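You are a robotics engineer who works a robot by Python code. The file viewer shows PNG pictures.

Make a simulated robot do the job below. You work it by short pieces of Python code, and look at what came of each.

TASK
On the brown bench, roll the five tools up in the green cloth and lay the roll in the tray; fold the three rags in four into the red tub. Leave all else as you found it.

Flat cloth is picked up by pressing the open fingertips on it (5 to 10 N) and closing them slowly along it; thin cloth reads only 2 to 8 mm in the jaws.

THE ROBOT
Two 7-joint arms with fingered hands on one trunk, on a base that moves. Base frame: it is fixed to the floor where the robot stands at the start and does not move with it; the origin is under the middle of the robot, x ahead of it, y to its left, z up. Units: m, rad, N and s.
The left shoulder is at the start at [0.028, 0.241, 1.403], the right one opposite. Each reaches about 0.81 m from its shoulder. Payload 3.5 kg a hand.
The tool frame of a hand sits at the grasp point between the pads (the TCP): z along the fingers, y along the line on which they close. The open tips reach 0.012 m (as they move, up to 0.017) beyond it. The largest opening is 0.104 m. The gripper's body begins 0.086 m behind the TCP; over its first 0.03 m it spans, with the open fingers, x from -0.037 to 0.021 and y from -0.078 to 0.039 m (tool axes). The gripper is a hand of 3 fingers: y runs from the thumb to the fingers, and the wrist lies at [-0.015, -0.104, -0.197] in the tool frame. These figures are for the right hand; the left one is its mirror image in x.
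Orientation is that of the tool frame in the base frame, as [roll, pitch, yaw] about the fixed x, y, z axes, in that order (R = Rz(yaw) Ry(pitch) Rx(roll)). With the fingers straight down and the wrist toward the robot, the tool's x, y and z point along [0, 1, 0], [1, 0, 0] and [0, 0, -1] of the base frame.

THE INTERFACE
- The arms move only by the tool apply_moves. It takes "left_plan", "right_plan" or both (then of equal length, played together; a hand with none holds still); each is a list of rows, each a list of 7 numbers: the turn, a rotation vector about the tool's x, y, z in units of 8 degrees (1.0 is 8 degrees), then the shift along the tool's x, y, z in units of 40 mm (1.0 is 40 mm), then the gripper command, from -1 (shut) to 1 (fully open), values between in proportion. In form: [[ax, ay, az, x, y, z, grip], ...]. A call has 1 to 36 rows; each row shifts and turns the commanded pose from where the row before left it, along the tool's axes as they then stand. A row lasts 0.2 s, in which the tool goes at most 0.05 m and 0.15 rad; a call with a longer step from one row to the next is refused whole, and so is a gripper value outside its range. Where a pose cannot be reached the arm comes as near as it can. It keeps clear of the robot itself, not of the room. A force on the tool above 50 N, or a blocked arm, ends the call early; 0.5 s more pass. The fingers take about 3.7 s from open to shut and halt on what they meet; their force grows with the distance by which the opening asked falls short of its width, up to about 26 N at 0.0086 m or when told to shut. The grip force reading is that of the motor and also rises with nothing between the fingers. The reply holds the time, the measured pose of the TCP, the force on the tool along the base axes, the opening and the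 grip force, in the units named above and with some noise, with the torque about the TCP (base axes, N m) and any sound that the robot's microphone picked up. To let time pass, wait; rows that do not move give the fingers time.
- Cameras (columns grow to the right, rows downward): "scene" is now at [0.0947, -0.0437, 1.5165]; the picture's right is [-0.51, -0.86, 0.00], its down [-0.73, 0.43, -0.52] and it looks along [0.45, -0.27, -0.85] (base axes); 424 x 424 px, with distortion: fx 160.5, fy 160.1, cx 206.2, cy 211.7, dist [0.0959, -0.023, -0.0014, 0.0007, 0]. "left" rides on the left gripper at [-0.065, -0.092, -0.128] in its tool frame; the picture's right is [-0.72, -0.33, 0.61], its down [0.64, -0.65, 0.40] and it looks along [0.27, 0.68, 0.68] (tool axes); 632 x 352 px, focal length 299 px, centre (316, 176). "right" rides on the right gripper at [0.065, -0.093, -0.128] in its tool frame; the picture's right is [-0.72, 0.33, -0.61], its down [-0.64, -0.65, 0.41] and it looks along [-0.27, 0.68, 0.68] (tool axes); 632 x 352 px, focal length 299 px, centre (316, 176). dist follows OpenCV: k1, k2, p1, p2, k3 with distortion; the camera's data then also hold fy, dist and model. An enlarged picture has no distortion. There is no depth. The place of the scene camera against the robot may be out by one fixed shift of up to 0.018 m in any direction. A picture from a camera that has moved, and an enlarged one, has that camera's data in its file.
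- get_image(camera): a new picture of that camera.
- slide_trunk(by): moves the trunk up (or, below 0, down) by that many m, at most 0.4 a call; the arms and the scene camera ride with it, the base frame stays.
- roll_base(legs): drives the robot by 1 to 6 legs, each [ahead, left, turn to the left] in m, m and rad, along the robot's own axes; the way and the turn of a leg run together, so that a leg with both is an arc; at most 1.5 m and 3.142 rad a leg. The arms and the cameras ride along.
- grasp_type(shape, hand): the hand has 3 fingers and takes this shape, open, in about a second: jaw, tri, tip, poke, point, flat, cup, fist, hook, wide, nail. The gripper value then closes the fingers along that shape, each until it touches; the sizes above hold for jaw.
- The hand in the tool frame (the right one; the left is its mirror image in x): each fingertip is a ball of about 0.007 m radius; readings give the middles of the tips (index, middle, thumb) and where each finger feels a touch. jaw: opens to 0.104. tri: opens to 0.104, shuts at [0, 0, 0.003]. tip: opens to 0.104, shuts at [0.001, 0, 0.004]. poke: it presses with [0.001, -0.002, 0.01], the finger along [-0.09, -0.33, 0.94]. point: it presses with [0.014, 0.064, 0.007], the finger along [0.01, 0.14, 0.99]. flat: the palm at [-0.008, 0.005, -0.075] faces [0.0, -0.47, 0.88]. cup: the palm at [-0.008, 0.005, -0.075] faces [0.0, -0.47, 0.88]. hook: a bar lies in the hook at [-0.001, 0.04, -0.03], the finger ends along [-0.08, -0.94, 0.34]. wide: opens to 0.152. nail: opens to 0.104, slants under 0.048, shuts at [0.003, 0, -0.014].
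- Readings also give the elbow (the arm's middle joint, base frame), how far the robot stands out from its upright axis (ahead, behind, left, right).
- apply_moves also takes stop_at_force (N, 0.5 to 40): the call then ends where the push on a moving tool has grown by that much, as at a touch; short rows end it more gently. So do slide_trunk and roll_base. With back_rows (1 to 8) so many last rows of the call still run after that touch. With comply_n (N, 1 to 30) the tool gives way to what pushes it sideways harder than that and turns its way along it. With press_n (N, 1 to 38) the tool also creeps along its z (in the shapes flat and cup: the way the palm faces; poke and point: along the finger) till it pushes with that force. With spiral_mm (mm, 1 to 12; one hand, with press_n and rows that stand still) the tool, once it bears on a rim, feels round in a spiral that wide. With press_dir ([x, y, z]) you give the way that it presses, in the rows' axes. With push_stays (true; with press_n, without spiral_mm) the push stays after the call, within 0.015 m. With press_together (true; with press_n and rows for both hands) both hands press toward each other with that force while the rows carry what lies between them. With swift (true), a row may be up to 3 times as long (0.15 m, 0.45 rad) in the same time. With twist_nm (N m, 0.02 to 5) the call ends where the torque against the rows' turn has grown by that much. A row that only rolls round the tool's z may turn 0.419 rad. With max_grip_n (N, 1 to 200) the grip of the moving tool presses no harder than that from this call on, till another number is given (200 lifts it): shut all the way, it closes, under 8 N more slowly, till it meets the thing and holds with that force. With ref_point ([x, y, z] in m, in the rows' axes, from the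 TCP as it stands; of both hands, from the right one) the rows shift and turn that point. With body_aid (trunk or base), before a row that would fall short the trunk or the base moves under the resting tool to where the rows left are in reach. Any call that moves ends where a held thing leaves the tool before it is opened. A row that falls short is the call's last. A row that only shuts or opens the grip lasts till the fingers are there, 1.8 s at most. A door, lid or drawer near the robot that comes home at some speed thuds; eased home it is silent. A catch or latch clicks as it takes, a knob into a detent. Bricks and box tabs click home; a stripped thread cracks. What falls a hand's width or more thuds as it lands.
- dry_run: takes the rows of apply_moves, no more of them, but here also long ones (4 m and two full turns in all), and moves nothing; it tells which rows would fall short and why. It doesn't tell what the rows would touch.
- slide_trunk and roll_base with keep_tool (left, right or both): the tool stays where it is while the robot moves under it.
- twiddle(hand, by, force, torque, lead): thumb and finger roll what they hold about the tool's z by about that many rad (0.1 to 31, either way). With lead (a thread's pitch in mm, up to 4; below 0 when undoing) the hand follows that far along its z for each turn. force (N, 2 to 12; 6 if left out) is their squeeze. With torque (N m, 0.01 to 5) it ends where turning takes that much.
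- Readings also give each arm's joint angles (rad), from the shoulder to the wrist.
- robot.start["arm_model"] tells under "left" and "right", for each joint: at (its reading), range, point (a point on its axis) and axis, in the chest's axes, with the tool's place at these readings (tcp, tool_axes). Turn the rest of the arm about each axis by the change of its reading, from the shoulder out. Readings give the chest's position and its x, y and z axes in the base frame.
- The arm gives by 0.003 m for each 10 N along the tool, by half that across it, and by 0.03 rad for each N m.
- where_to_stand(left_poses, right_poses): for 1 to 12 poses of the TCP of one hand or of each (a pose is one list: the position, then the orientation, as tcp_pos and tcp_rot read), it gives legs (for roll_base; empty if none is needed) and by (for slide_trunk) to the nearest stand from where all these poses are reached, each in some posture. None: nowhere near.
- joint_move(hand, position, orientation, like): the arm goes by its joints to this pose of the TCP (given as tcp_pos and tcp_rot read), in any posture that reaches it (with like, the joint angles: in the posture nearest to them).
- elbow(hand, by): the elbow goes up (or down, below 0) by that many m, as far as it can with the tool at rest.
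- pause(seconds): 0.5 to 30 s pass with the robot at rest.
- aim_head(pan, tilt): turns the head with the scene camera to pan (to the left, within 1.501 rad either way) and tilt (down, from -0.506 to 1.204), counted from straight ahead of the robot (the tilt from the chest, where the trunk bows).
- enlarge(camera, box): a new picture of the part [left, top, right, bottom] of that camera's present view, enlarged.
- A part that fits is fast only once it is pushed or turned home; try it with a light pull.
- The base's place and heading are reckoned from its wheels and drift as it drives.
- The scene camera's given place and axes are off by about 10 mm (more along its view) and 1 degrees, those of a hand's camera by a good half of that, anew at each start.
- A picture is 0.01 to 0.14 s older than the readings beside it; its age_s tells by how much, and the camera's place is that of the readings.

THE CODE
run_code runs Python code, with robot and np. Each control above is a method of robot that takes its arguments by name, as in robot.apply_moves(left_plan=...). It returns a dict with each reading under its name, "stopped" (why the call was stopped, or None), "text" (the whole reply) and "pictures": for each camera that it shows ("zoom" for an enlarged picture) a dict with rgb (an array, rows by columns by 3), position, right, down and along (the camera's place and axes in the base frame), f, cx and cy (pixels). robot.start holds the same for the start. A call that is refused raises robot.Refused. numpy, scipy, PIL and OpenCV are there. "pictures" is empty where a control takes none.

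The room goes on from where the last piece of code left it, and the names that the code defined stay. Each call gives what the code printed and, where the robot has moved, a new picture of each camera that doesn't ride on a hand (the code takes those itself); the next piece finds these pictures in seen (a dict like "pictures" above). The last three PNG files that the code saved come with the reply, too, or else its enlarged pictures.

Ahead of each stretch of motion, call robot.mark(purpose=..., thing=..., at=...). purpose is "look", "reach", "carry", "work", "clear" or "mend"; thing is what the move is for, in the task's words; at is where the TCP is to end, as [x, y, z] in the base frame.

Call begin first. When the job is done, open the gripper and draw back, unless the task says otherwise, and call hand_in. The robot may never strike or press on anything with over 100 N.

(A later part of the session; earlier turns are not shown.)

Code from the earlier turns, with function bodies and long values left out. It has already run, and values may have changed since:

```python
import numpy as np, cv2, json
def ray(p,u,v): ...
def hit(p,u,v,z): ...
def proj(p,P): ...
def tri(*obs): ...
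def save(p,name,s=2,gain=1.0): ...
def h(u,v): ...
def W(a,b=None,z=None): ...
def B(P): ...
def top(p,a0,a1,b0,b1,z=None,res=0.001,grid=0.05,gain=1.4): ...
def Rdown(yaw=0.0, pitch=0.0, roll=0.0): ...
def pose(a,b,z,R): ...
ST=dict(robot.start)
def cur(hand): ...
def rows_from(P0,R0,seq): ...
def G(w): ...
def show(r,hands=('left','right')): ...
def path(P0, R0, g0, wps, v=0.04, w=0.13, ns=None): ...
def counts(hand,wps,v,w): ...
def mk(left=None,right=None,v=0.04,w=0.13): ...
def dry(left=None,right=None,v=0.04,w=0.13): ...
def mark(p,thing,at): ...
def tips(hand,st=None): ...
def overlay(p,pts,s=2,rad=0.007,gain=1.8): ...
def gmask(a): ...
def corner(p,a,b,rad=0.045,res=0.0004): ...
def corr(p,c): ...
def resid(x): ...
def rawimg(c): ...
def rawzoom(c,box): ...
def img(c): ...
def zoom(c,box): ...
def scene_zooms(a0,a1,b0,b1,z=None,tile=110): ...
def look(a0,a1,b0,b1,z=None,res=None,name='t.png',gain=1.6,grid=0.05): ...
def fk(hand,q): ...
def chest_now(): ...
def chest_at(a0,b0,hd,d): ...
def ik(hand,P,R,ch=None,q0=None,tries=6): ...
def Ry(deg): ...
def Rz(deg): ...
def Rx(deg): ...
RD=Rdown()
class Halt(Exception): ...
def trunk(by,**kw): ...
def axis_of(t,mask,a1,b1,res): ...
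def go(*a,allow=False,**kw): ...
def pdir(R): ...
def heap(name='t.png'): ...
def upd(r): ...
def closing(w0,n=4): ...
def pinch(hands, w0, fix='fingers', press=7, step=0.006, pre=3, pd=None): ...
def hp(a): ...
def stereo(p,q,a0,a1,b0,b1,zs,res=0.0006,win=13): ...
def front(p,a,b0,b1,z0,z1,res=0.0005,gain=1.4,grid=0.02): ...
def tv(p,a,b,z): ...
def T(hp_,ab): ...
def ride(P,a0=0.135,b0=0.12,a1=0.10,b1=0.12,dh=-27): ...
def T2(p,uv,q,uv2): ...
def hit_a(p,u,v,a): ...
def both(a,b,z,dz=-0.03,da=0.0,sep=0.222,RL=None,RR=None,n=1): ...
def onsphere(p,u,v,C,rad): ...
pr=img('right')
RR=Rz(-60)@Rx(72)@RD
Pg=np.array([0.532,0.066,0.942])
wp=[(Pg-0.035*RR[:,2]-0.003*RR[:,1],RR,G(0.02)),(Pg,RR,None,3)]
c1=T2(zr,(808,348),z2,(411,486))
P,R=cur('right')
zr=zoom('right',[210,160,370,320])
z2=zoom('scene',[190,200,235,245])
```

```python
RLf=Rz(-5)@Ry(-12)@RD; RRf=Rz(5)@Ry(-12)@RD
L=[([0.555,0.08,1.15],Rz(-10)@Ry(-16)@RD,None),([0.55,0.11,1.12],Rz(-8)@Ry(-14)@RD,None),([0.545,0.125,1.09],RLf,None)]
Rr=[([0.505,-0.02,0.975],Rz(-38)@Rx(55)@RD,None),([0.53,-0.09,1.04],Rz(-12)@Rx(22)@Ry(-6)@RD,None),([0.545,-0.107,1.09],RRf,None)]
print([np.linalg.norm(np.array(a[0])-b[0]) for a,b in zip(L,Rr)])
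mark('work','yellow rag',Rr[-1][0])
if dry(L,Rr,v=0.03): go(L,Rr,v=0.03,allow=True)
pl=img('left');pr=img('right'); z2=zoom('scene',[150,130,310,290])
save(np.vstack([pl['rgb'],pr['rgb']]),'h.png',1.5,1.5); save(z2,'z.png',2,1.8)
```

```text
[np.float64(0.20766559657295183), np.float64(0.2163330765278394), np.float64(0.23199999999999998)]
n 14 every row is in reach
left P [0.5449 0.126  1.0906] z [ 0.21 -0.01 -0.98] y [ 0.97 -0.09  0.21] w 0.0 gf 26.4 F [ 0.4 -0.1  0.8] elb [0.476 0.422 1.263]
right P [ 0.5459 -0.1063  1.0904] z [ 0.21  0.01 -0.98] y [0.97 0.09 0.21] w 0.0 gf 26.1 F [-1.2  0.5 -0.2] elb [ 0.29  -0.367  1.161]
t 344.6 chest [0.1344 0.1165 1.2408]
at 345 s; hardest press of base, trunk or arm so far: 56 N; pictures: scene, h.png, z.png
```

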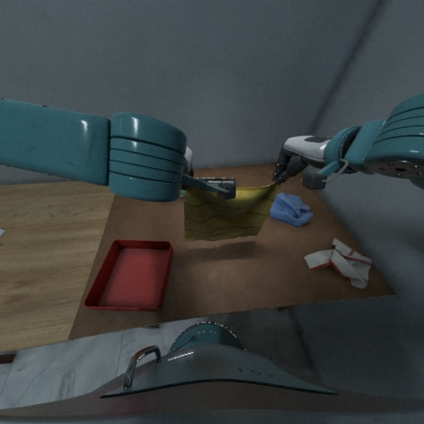

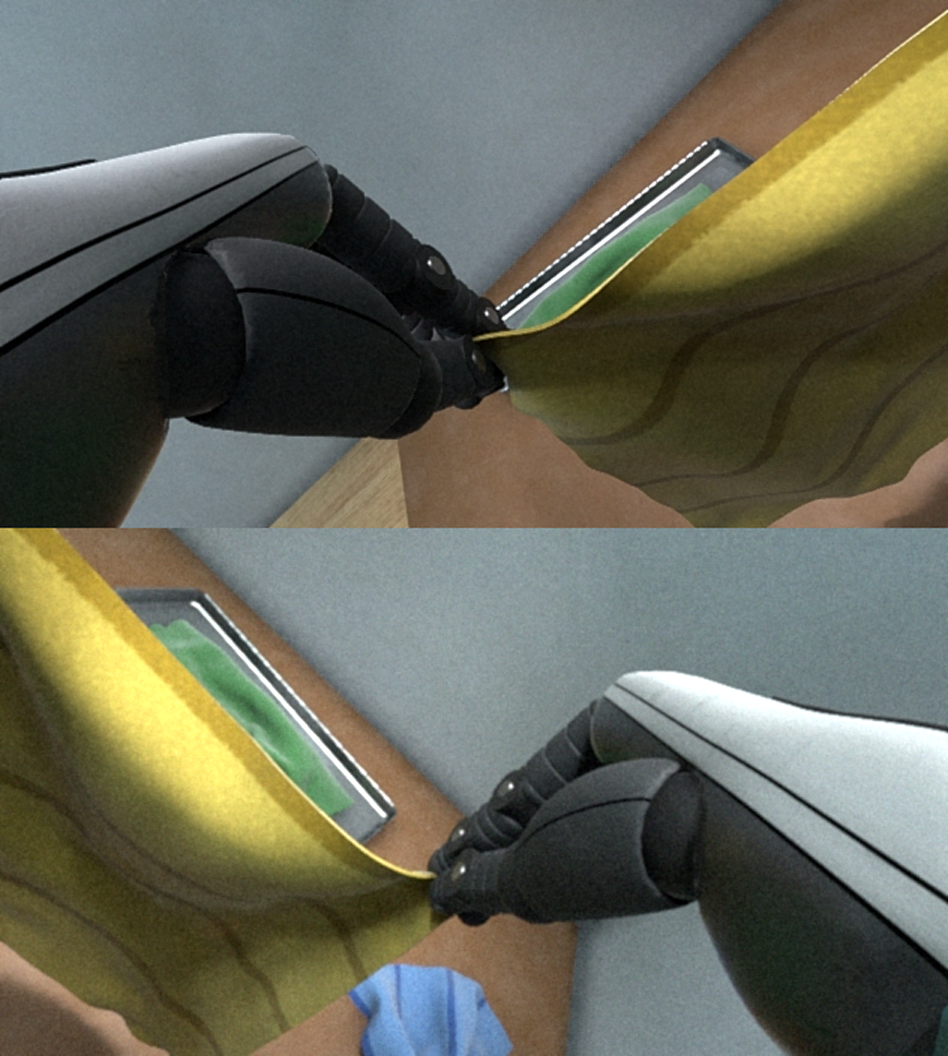

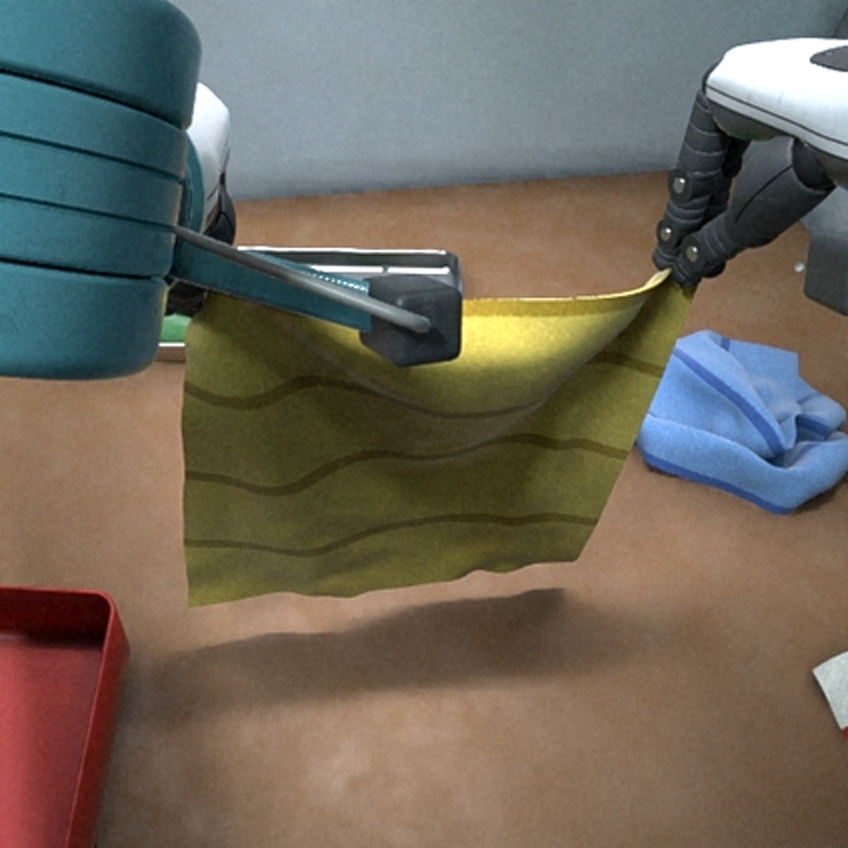

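```python
for nm,uv in dict(s1l=(186,390),s2l=(185,476),s3l=(186,543),bl=(189,606),s1r=(661,372),s2r=(628,454),s3r=(598,522),br=(577,560)).items():
    print(nm,hit_a(z2,*h(*uv),0.545).round(3))
print(T2(pr,(228/1.5*2,(1056-528)/1.5*2),z2,(577,560)))
```

```text
s1l [0.545 0.134 1.03 ]
s2l [0.545 0.142 0.955]
s3l [0.545 0.149 0.881]
bl [0.545 0.156 0.793]
s1r [ 0.545 -0.121  1.008]
s2r [ 0.545 -0.127  0.931]
s3r [ 0.545 -0.131  0.85 ]
br [ 0.545 -0.131  0.797]
(array([ 0.5526, -0.1297,  0.7919]), 0.0059)
at 345 s; hardest press of base, trunk or arm so far: 56 N; pictures: none, as the robot has not moved
```

```python
def pair(a,z,bc=0.0,sep=0.254,tilt=10,yl=-8,yr=8,n=1,da=0,dz=0):
    return ([a,bc+sep/2,z],Rz(yl)@Ry(-tilt)@RD,None,n),([a+da,bc-sep/2,z+dz],Rz(yr)@Ry(-tilt)@RD,None,n)
def go2(pts,v=0.025,chk=True,**kw):
    L=[p[0] for p in pts];Rr=[p[1] for p in pts]
    if (not chk) or dry(L,Rr,v=v): return go(L,Rr,v=v,allow=True,**kw)
pts=[pair(0.615,1.092,bc=0.004,sep=0.25),pair(0.605,1.07,sep=0.252),pair(0.57,1.04,sep=0.252,tilt=8),pair(0.455,0.935,sep=0.252,tilt=0,yl=-15,yr=10)]
mark('work','yellow rag',pts[-1][0][0])
go2(pts,v=0.022)
pl=img('left');pr=img('right'); z2=zoom('scene',[150,170,310,330])
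save(np.vstack([pl['rgb'],pr['rgb']]),'h.png',1.5,1.5); save(z2,'z.png',2,1.8)
```

```text
n 17 every row is in reach
left P [0.4544 0.1251 0.9354] z [-0.01 -0.01 -1.  ] y [ 0.97 -0.26 -0.  ] w 0.0 gf 26.3 F [-0.2 -1.   0.3] elb [0.468 0.423 1.169]
right P [ 0.4546 -0.1251  0.9348] z [ 0.    0.01 -1.  ] y [0.99 0.17 0.  ] w 0.0 gf 26.2 F [0.8 1.6 0.5] elb [ 0.207 -0.397  1.132]
t 349.8 chest [0.1346 0.1163 1.2404]
at 351 s; hardest press of base, trunk or arm so far: 56 N; pictures: scene, h.png, z.png
```

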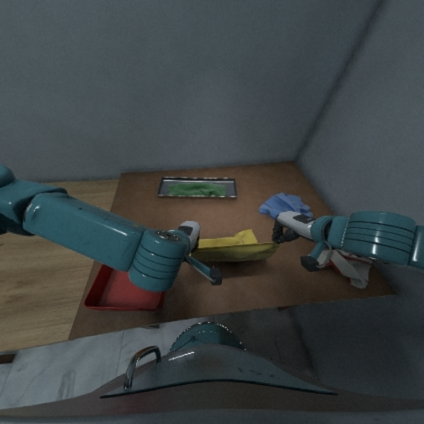

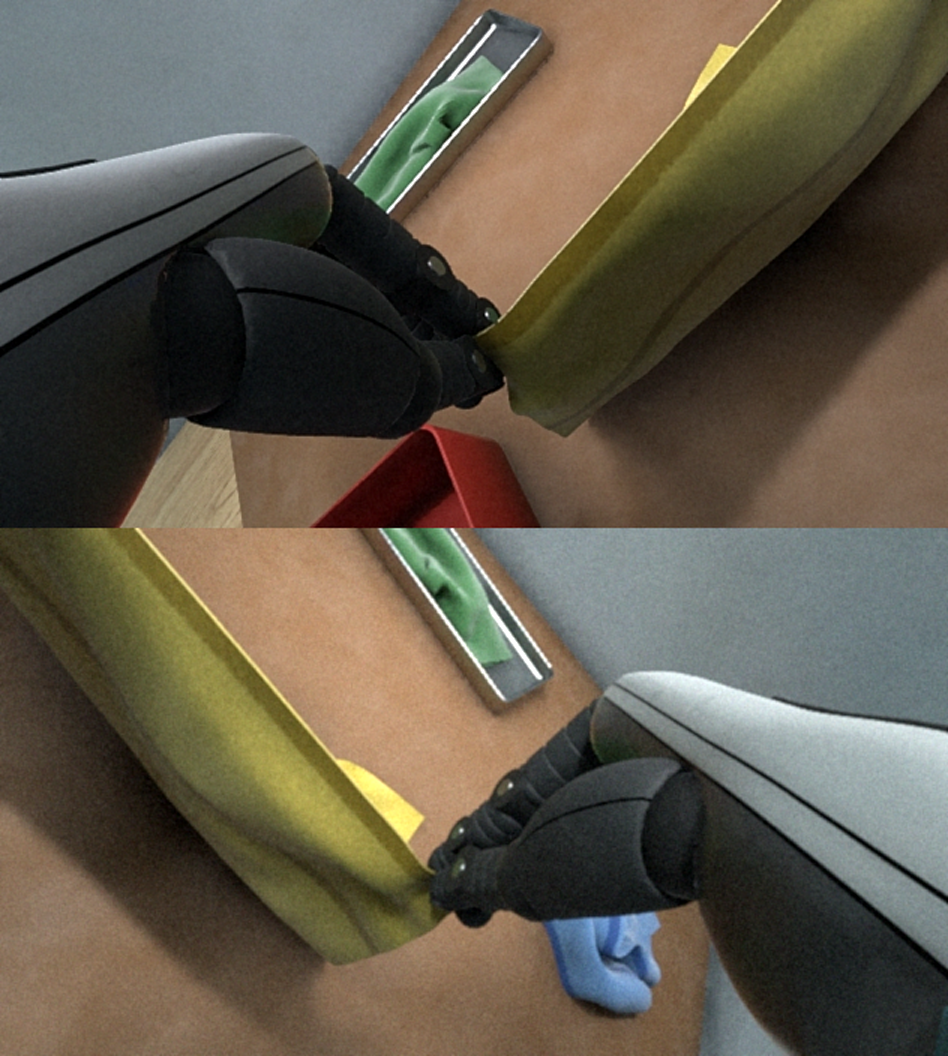

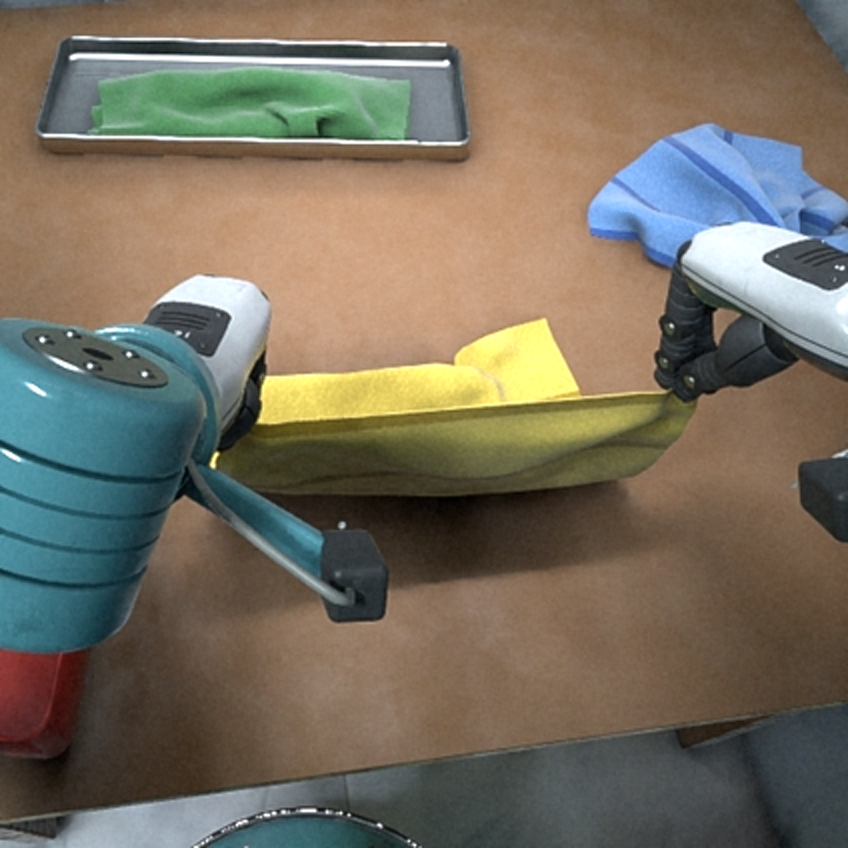

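```python
ps=look(0.40,0.68,-0.18,0.20,name='t.png',gain=1.3)
z2=zoom('scene',[190,215,270,270]); save(z2,'z.png',2,1.3)
```

```text
t.png res 0.00038 a1 0.68 b1 0.2
at 354 s; hardest press of base, trunk or arm so far: 56 N; pictures: t.png, z.png
```

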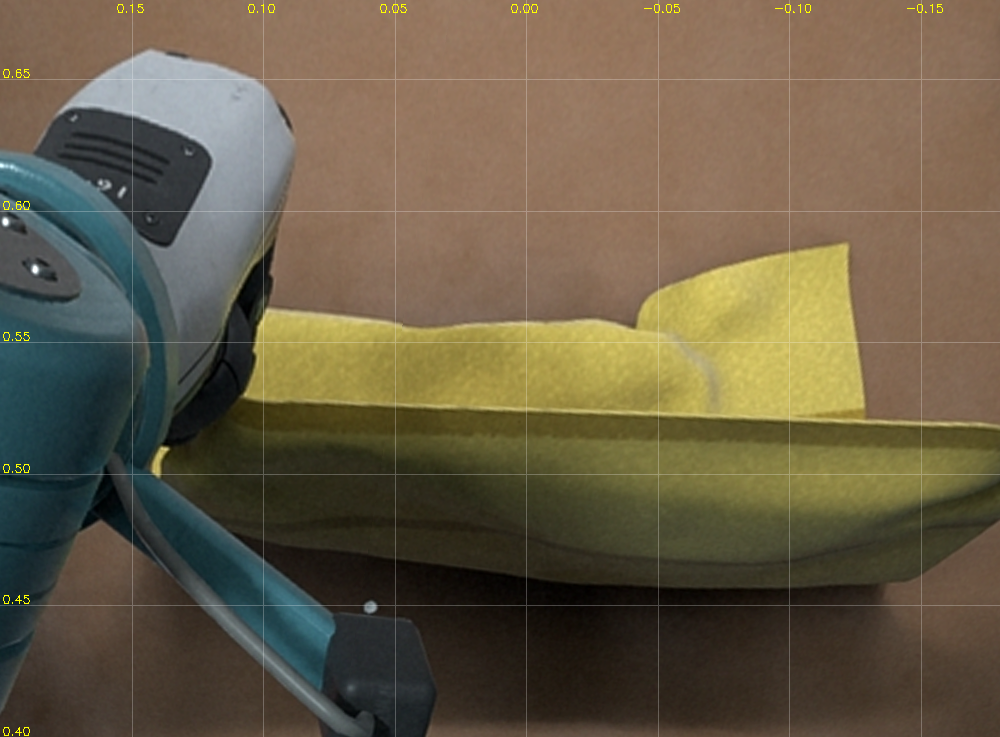

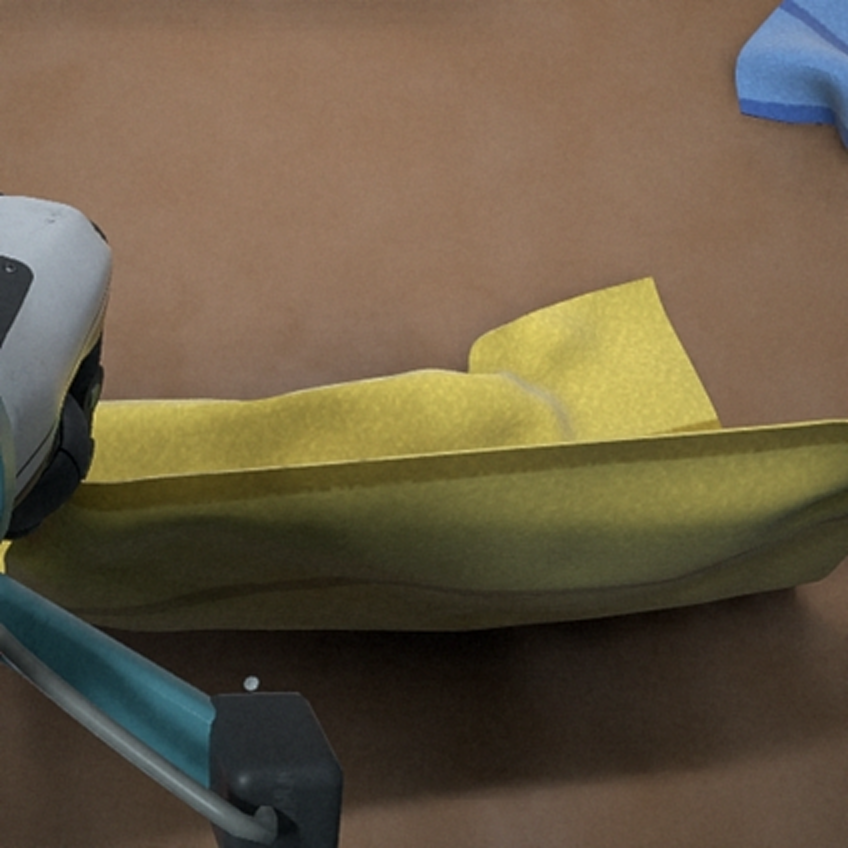

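```python
pts=[pair(0.385,0.938,sep=0.251,tilt=-14,yl=-20,yr=15)]
mark('mend','yellow rag',pts[-1][0][0])
go2(pts,v=0.015)
pl=img('left');pr=img('right')
save(np.vstack([pl['rgb'],pr['rgb']]),'h.png',1.5,1.5)
ps=look(0.32,0.62,-0.18,0.20,name='t.png',gain=1.3)
```

```text
n 5 left hand would fall short: row 5 (row 5: the arm would meet the robot's body; short by 0.003 m and 0.017 rad; the last pose is in reach with the trunk moved by 0.05 m; with body_aid the robot looks for a place from which the rows are in reach)
right hand would fall short: row 5 (row 5: joint 4 at its end (1 is at the shoulder); short by 0.014 m and 0.052 rad; the last pose is in reach with the trunk moved by 0.05 m; with body_aid the robot looks for a place from which the rows are in reach)
t.png res 0.00038 a1 0.62 b1 0.2
at 355 s; hardest press of base, trunk or arm so far: 56 N; pictures: scene, h.png, t.png
```

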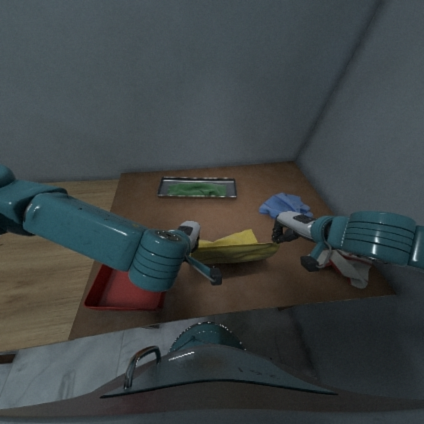

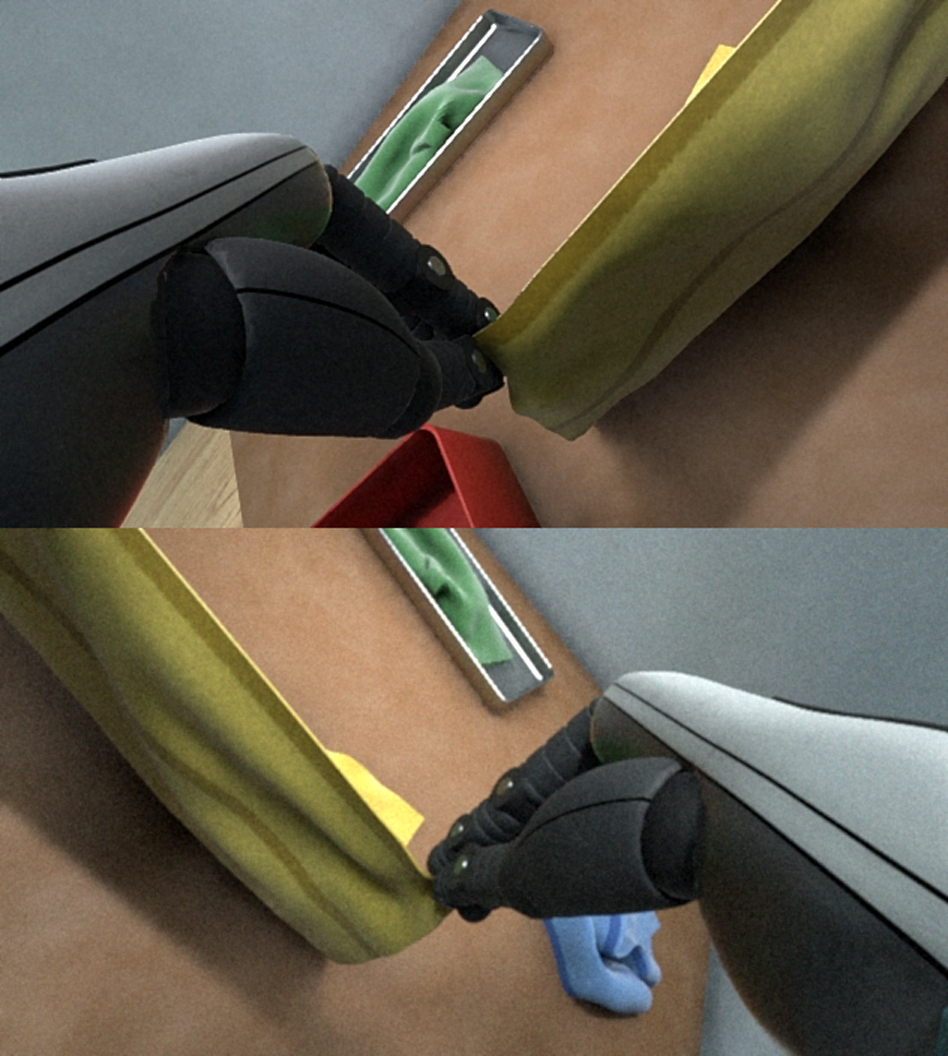

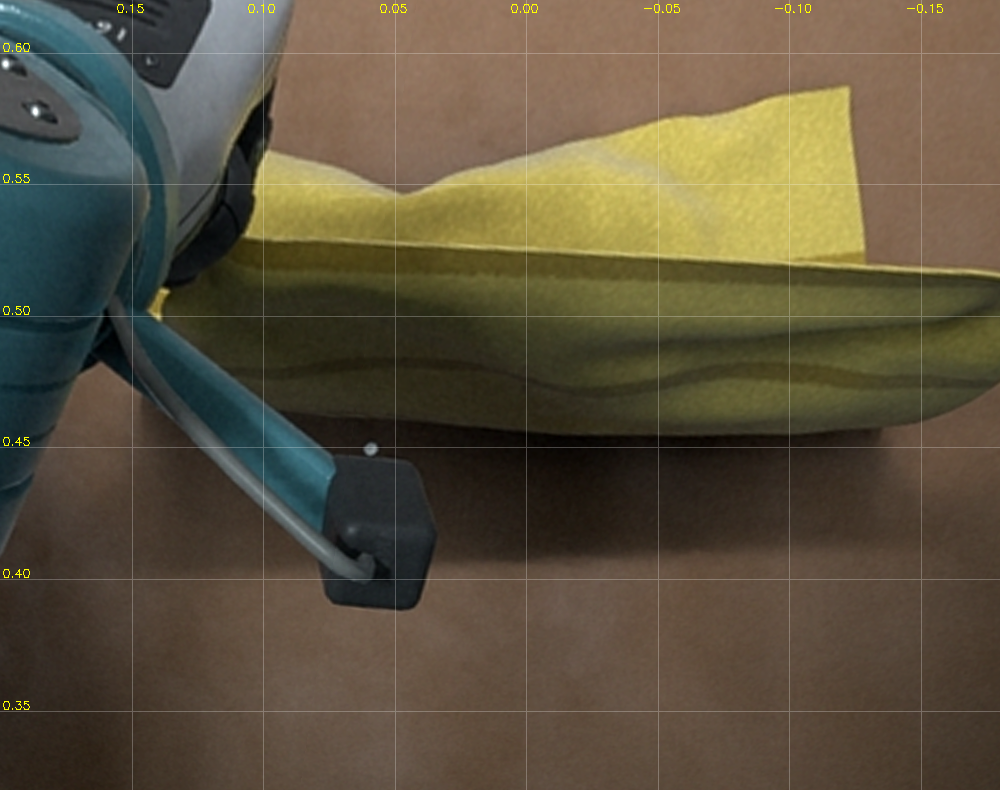

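```python
pts=[pair(0.405,0.935,sep=0.250,tilt=-12,yl=-20,yr=12)]
mark('mend','yellow rag',pts[-1][0][0])
go2(pts,v=0.015)
pl=img('left');pr=img('right')
save(np.vstack([pl['rgb'],pr['rgb']]),'h.png',1.5,1.5)
ps=look(0.32,0.62,-0.18,0.20,name='t.png',gain=1.3)
```

```text
n 4 every row is in reach
left P [0.4056 0.1249 0.935 ] z [-0.19  0.07 -0.98] y [ 0.92 -0.34 -0.2 ] w 0.0 gf 26.0 F [ 0.7 -1.3  0.1] elb [0.47  0.413 1.171]
right P [ 0.4055 -0.1254  0.9358] z [-0.21 -0.05 -0.98] y [ 0.96  0.21 -0.21] w 0.0 gf 26.3 F [ 0.1  0.8 -0.7] elb [ 0.213 -0.397  1.139]
t 356.5 chest [0.1342 0.1165 1.2416]
t.png res 0.00038 a1 0.62 b1 0.2
at 357 s; hardest press of base, trunk or arm so far: 56 N; pictures: scene, h.png, t.png
```

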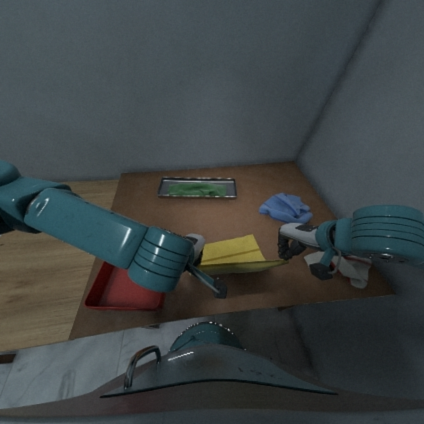

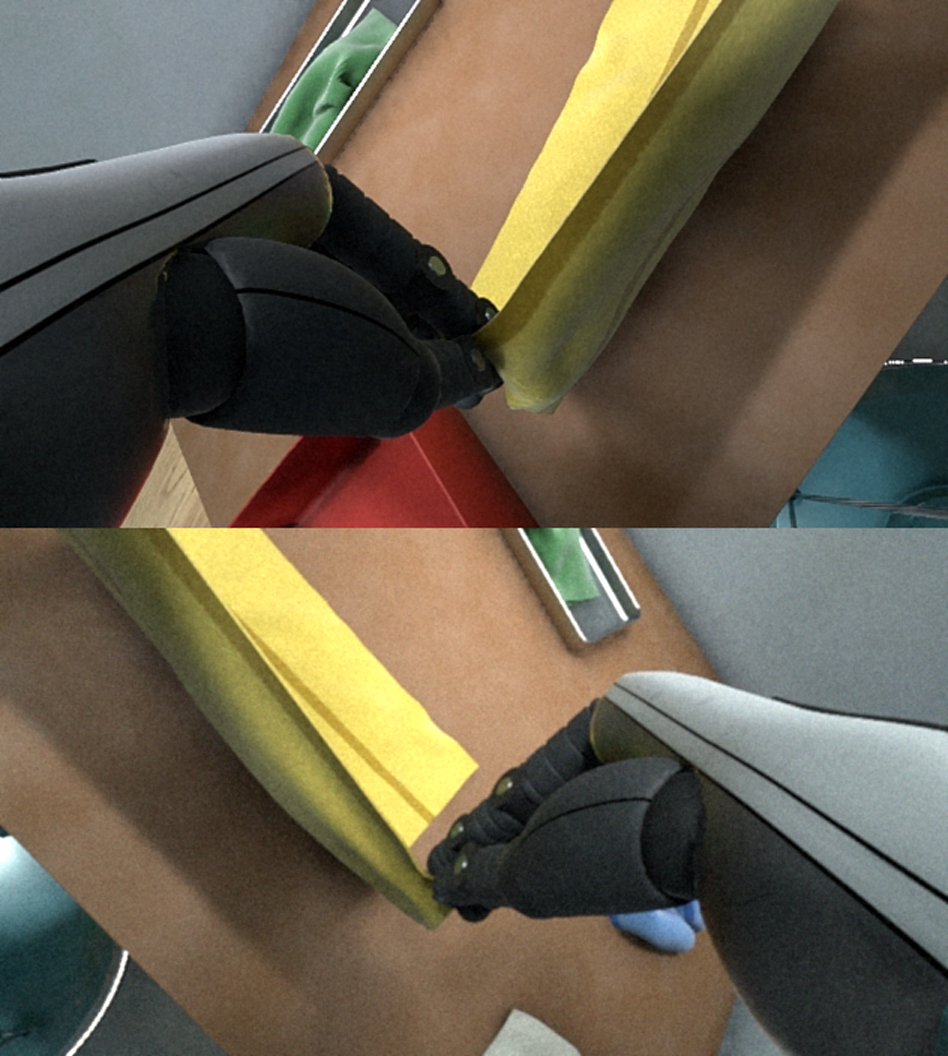

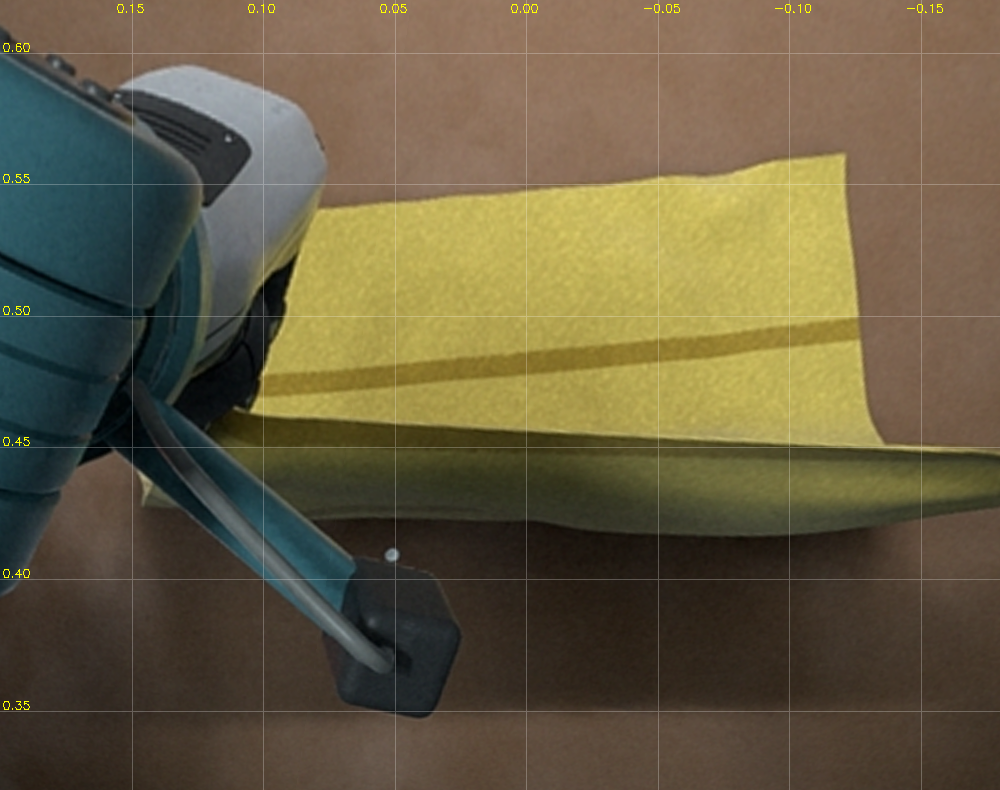

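```python
def pairc(a,z,bc,rot,sep=0.25,tilt=-12,yl=-15,yr=10,n=1):
    u=Rz(rot)@np.array([0,1.0,0]);C=np.array([a,bc,z])
    return (C+u*sep/2,Rz(rot+yl)@Ry(-tilt)@RD,None,n),(C-u*sep/2,Rz(rot+yr)@Ry(-tilt)@RD,None,n)
pts=[pairc(0.428,0.908,0.002,3,tilt=-14,yl=-18,yr=8),pairc(0.485,0.855,0.007,5.7,tilt=-22,yl=-14,yr=3),pairc(0.520,0.815,0.010,5.7,tilt=-30,yl=-10,yr=0)]
mark('work','yellow rag',pts[-1][0][0])
go2(pts,v=0.018)
pl=img('left');pr=img('right')
save(np.vstack([pl['rgb'],pr['rgb']]),'h.png',1.5,1.5)
ps=look(0.36,0.62,-0.18,0.20,name='t.png',gain=1.3)
```

```text
n 11 every row is in reach
left P [0.5068 0.1346 0.815 ] z [-0.5   0.04 -0.87] y [ 0.86 -0.07 -0.5 ] w 0.0 gf 25.5 F [ 0.8 -1.1  0.7] elb [0.457 0.408 1.124]
right P [ 0.5323 -0.1143  0.8151] z [-0.49 -0.05 -0.87] y [ 0.86  0.09 -0.5 ] w 0.0 gf 26.5 F [-0.2 -0.5 -1. ] elb [ 0.32  -0.295  1.079]
t 359.5 chest [0.1342 0.1162 1.2404]
t.png res 0.00038 a1 0.62 b1 0.2
at 360 s; hardest press of base, trunk or arm so far: 56 N; pictures: scene, h.png, t.png
```

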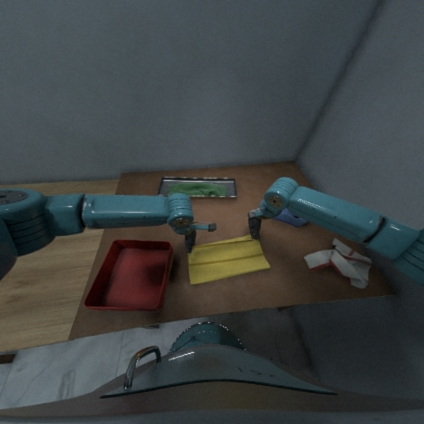

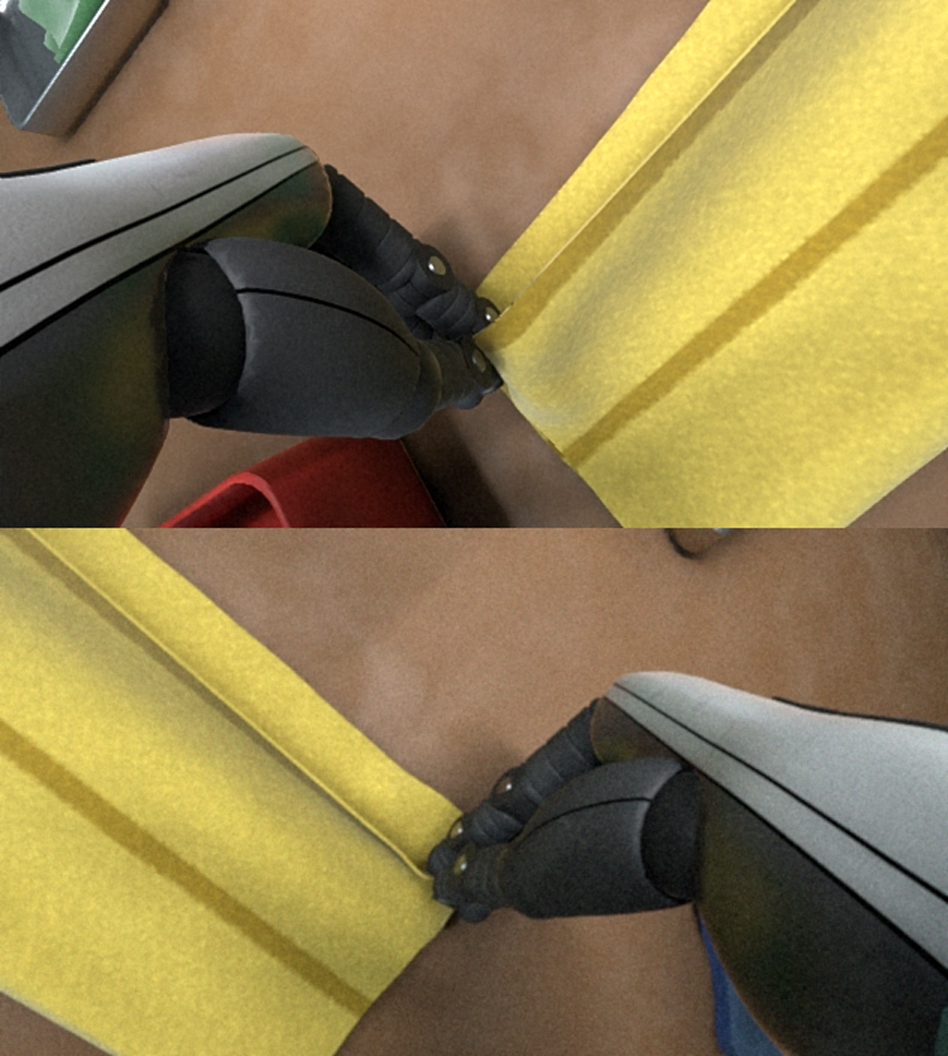

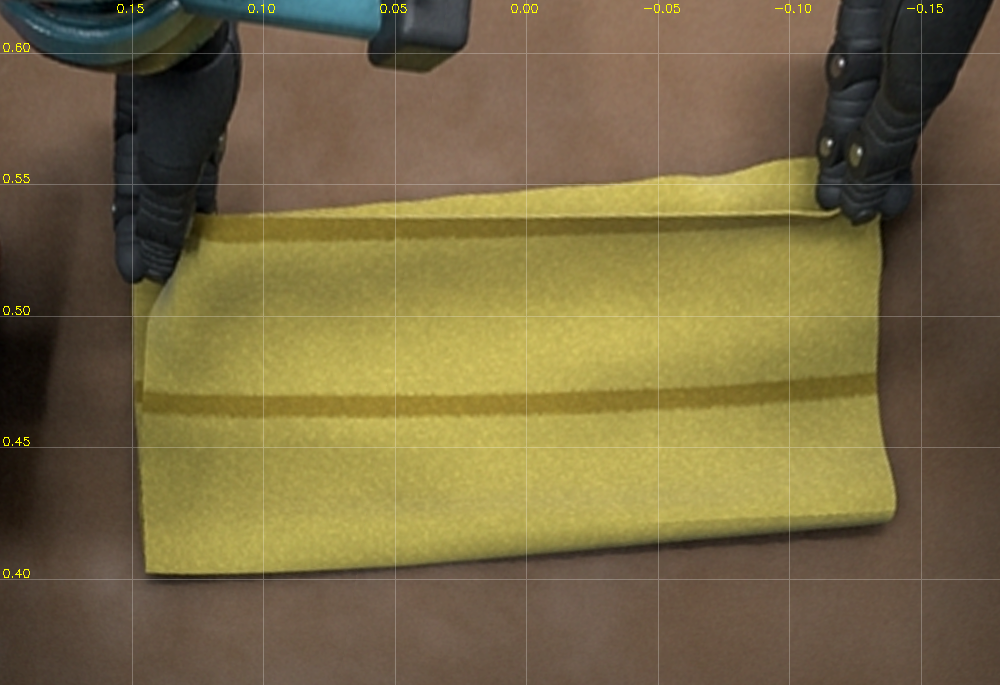

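```python
RLc=cur('left')[1];RRc=cur('right')[1]
L=[([0.517,0.137,0.805],RLc,None,3)];Rr=[([0.557,-0.109,0.805],RRc,None,3)]
mark('work','yellow rag',Rr[-1][0])
go(L,Rr,allow=True)
ps=look(0.36,0.62,-0.18,0.20,name='t0.png',gain=1.3)
```

```text
left P [0.5174 0.1372 0.8049] z [-0.5   0.04 -0.87] y [ 0.86 -0.06 -0.5 ] w 0.0 gf 26.4 F [ 0.6 -0.7  1.1] elb [0.456 0.406 1.12 ]
right P [ 0.5566 -0.1086  0.8048] z [-0.49 -0.05 -0.87] y [ 0.86  0.09 -0.5 ] w 0.0 gf 26.2 F [ 0.1 -0.2 -1.1] elb [ 0.335 -0.274  1.077]
t 360.6 chest [0.1343 0.1163 1.2404]
t0.png res 0.00038 a1 0.62 b1 0.2
at 361 s; hardest press of base, trunk or arm so far: 56 N; pictures: scene, t0.png
```

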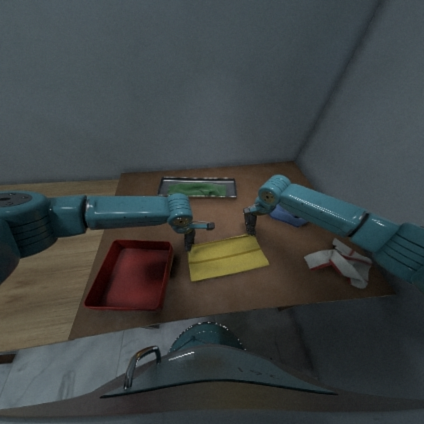

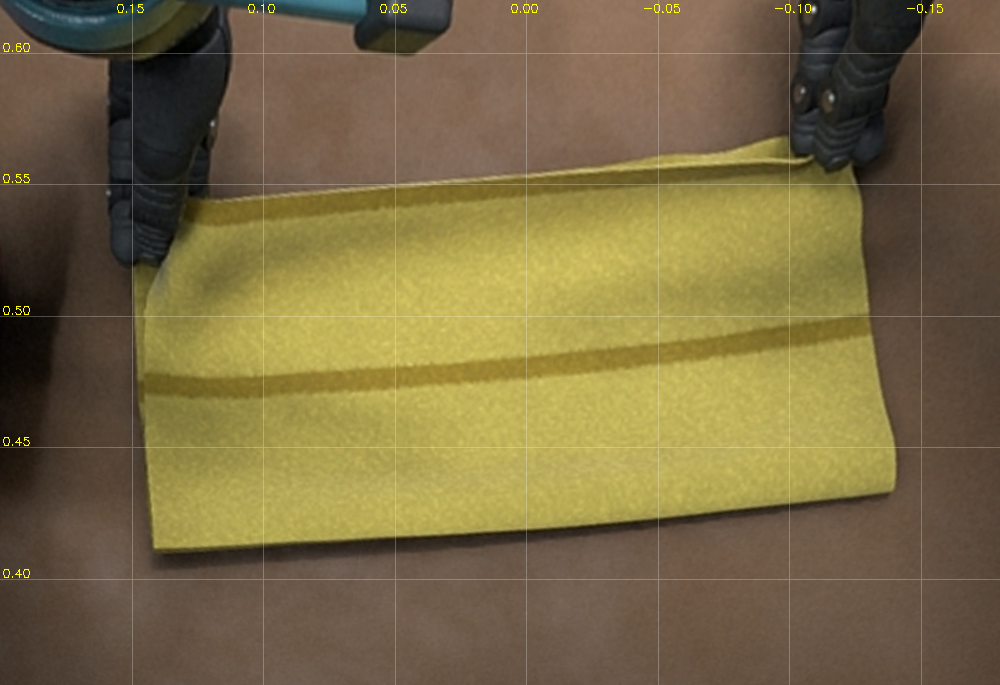

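```python
PL,RLc=cur('left');PR,RRc=cur('right')
mark('clear','yellow rag',PR+[0.03,0,0.04])
L=[(PL+[0.003,0,0.003],None,G(0.018),1),(PL+[0.022,0.004,0.012],None,None,2),(PL+[0.03,0.0,0.045],Rz(-15)@Ry(20)@RD,None,2)]
Rr=[(PR+[0.003,0,0.003],None,G(0.018),1),(PR+[0.022,-0.004,0.012],None,None,2),(PR+[0.028,0,0.045],Rz(15)@Ry(20)@RD,None,2)]
go(L,Rr,allow=True)
ps=look(0.36,0.62,-0.18,0.20,name='t.png',gain=1.3)
C=np.array([0.486,0.008,0.83]);u=Rz(5)@np.array([1.0,0,0])
RL=Rz(-85)@RD;RR=Rz(95)@RD
dry([(C+u*0.046,RL,G(0.053))],[(C-u*0.048,RR,G(0.053))])
```

```text
left P [0.5474 0.1371 0.8499] z [-0.34  0.09 -0.94] y [ 0.9  -0.25 -0.35] w 0.0198 gf 0.0 F [ 0.2 -0.6  0.1] elb [0.463 0.422 1.15 ]
right P [ 0.5844 -0.1085  0.8497] z [-0.34 -0.09 -0.94] y [ 0.91  0.24 -0.35] w 0.0209 gf 0.0 F [-0.1 -0.  -1.8] elb [ 0.333 -0.291  1.093]
t 362.0 chest [0.1342 0.1164 1.2418]
t.png res 0.00038 a1 0.62 b1 0.2
n 12 every row is in reach
at 362 s; hardest press of base, trunk or arm so far: 56 N; pictures: scene, t.png
```

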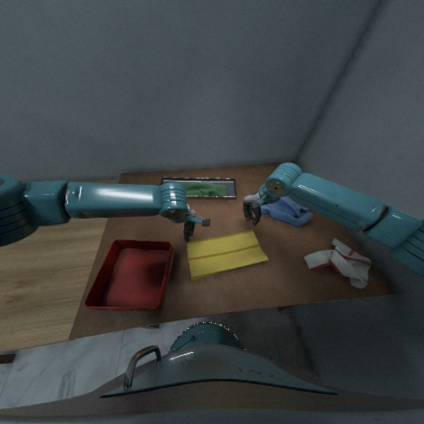

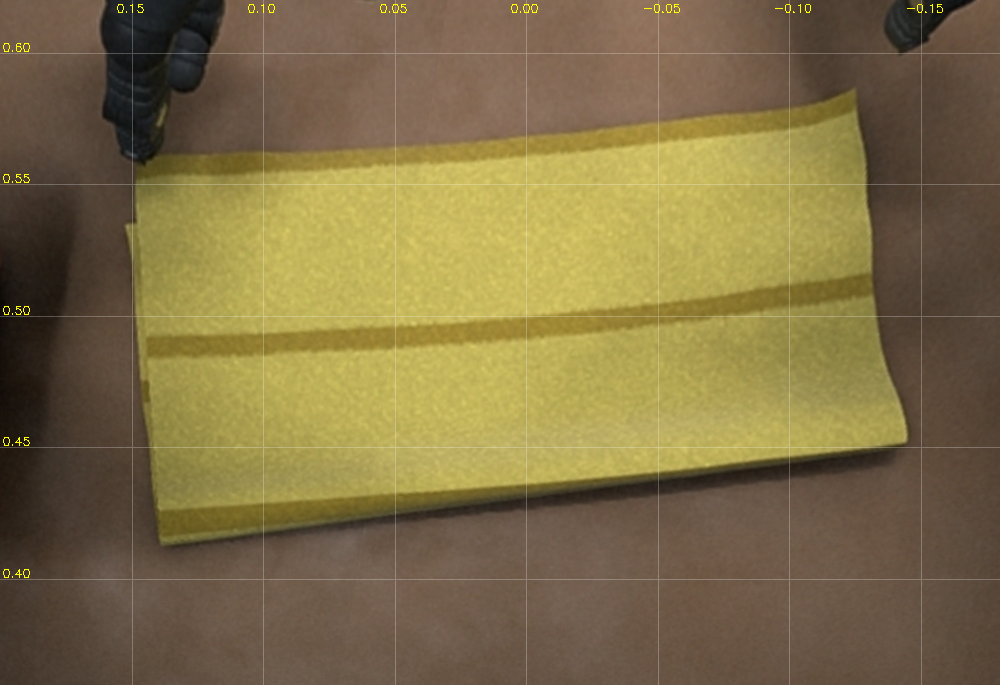

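```python
C=np.array([0.490,0.008,0.0]);u=Rz(5)@np.array([1.0,0,0])
PLg=C+u*0.040;PRg=C-u*0.044
Z=lambda P,z:np.array([P[0],P[1],z])
L=[(Z(PLg+[0.008,0.02,0],0.845),RL,G(0.055)),(Z(PLg,0.797),RL,None,3)]
Rr=[(Z(PRg+[0,-0.02,0],0.845),RR,G(0.055)),(Z(PRg,0.797),RR,None,3)]
mark('reach','yellow rag',Z(PRg,0.795))
if dry(L,Rr): go(L,Rr)
pl=img('left');pr=img('right')
save(np.vstack([pl['rgb'],pr['rgb']]),'h.png',1.5,1.3)
ps=look(0.36,0.62,-0.18,0.20,name='t.png',gain=1.3)
```

```text
n 15 every row is in reach
left P [0.5301 0.0119 0.7968] z [-0.  0. -1.] y [ 0.09 -1.   -0.  ] w 0.054 gf 0.0 F [0.5 0.7 0.7] elb [0.461 0.355 1.122]
right P [0.4466 0.0039 0.7968] z [ 0.  0. -1.] y [-0.09  1.    0.  ] w 0.0536 gf 0.0 F [-0.5 -0.1  0.5] elb [ 0.288 -0.303  1.055]
t 365.6 chest [0.1342 0.1164 1.2411]
t.png res 0.00038 a1 0.62 b1 0.2
at 366 s; hardest press of base, trunk or arm so far: 56 N; pictures: scene, h.png, t.png
```

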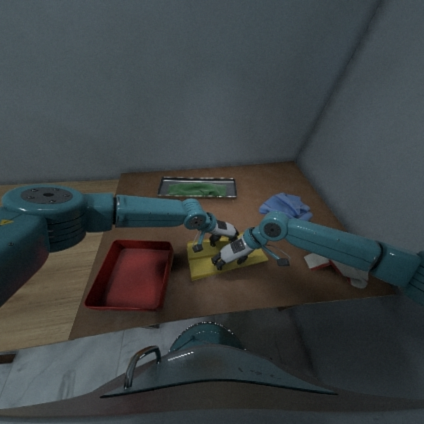

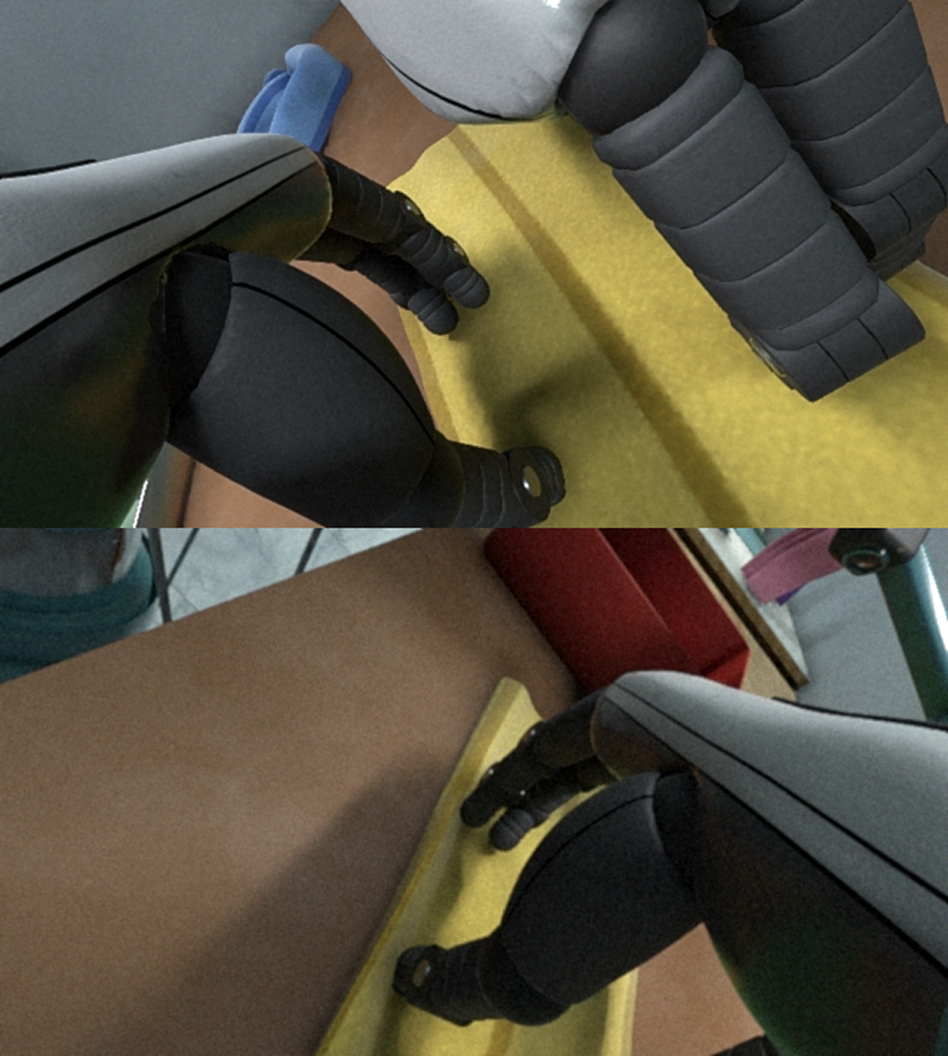

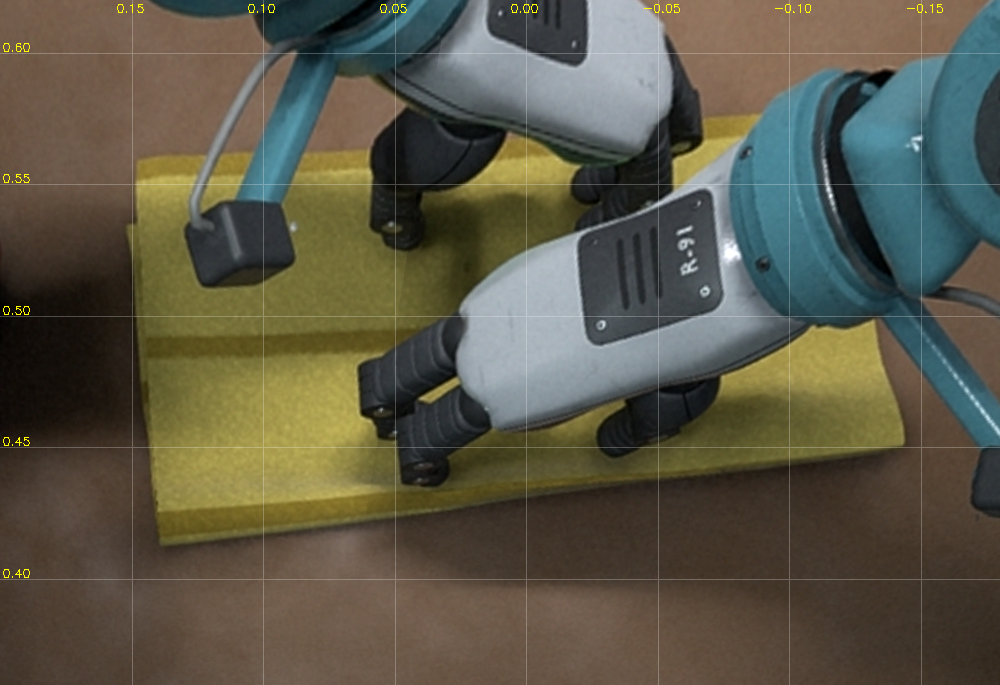

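```python
r=pinch(['left','right'],0.055,fix='mid',press=8)
print(ST['left_touch'],ST['right_touch'])
pl=img('left');pr=img('right')
save(np.vstack([pl['rgb'],pr['rgb']]),'h.png',1.5,1.3)
ps=look(0.36,0.62,-0.18,0.20,name='t.png',gain=1.3)
```

```text
left P [0.5314 0.0109 0.7935] z [ 0. -0. -1.] y [ 0.09 -1.    0.  ] w 0.0068 gf 25.4 F [ 1.6 -0.5  8.4] elb [0.46  0.353 1.118]
right P [0.4469 0.0044 0.792 ] z [ 0.  0. -1.] y [-0.09  1.    0.  ] w 0.011 gf 25.7 F [-0.6  0.9  7.8] elb [ 0.288 -0.3    1.053]
t 370.7 chest [0.1336 0.1165 1.2411]
[[-0.0066, 0.0109, 0.0108], None, None] [[0.0062, 0.0055, 0.0014], None, [-0.0002, -0.0047, -0.0026]]
t.png res 0.00038 a1 0.62 b1 0.2
at 371 s; hardest press of base, trunk or arm so far: 56 N; pictures: scene, h.png, t.png
```

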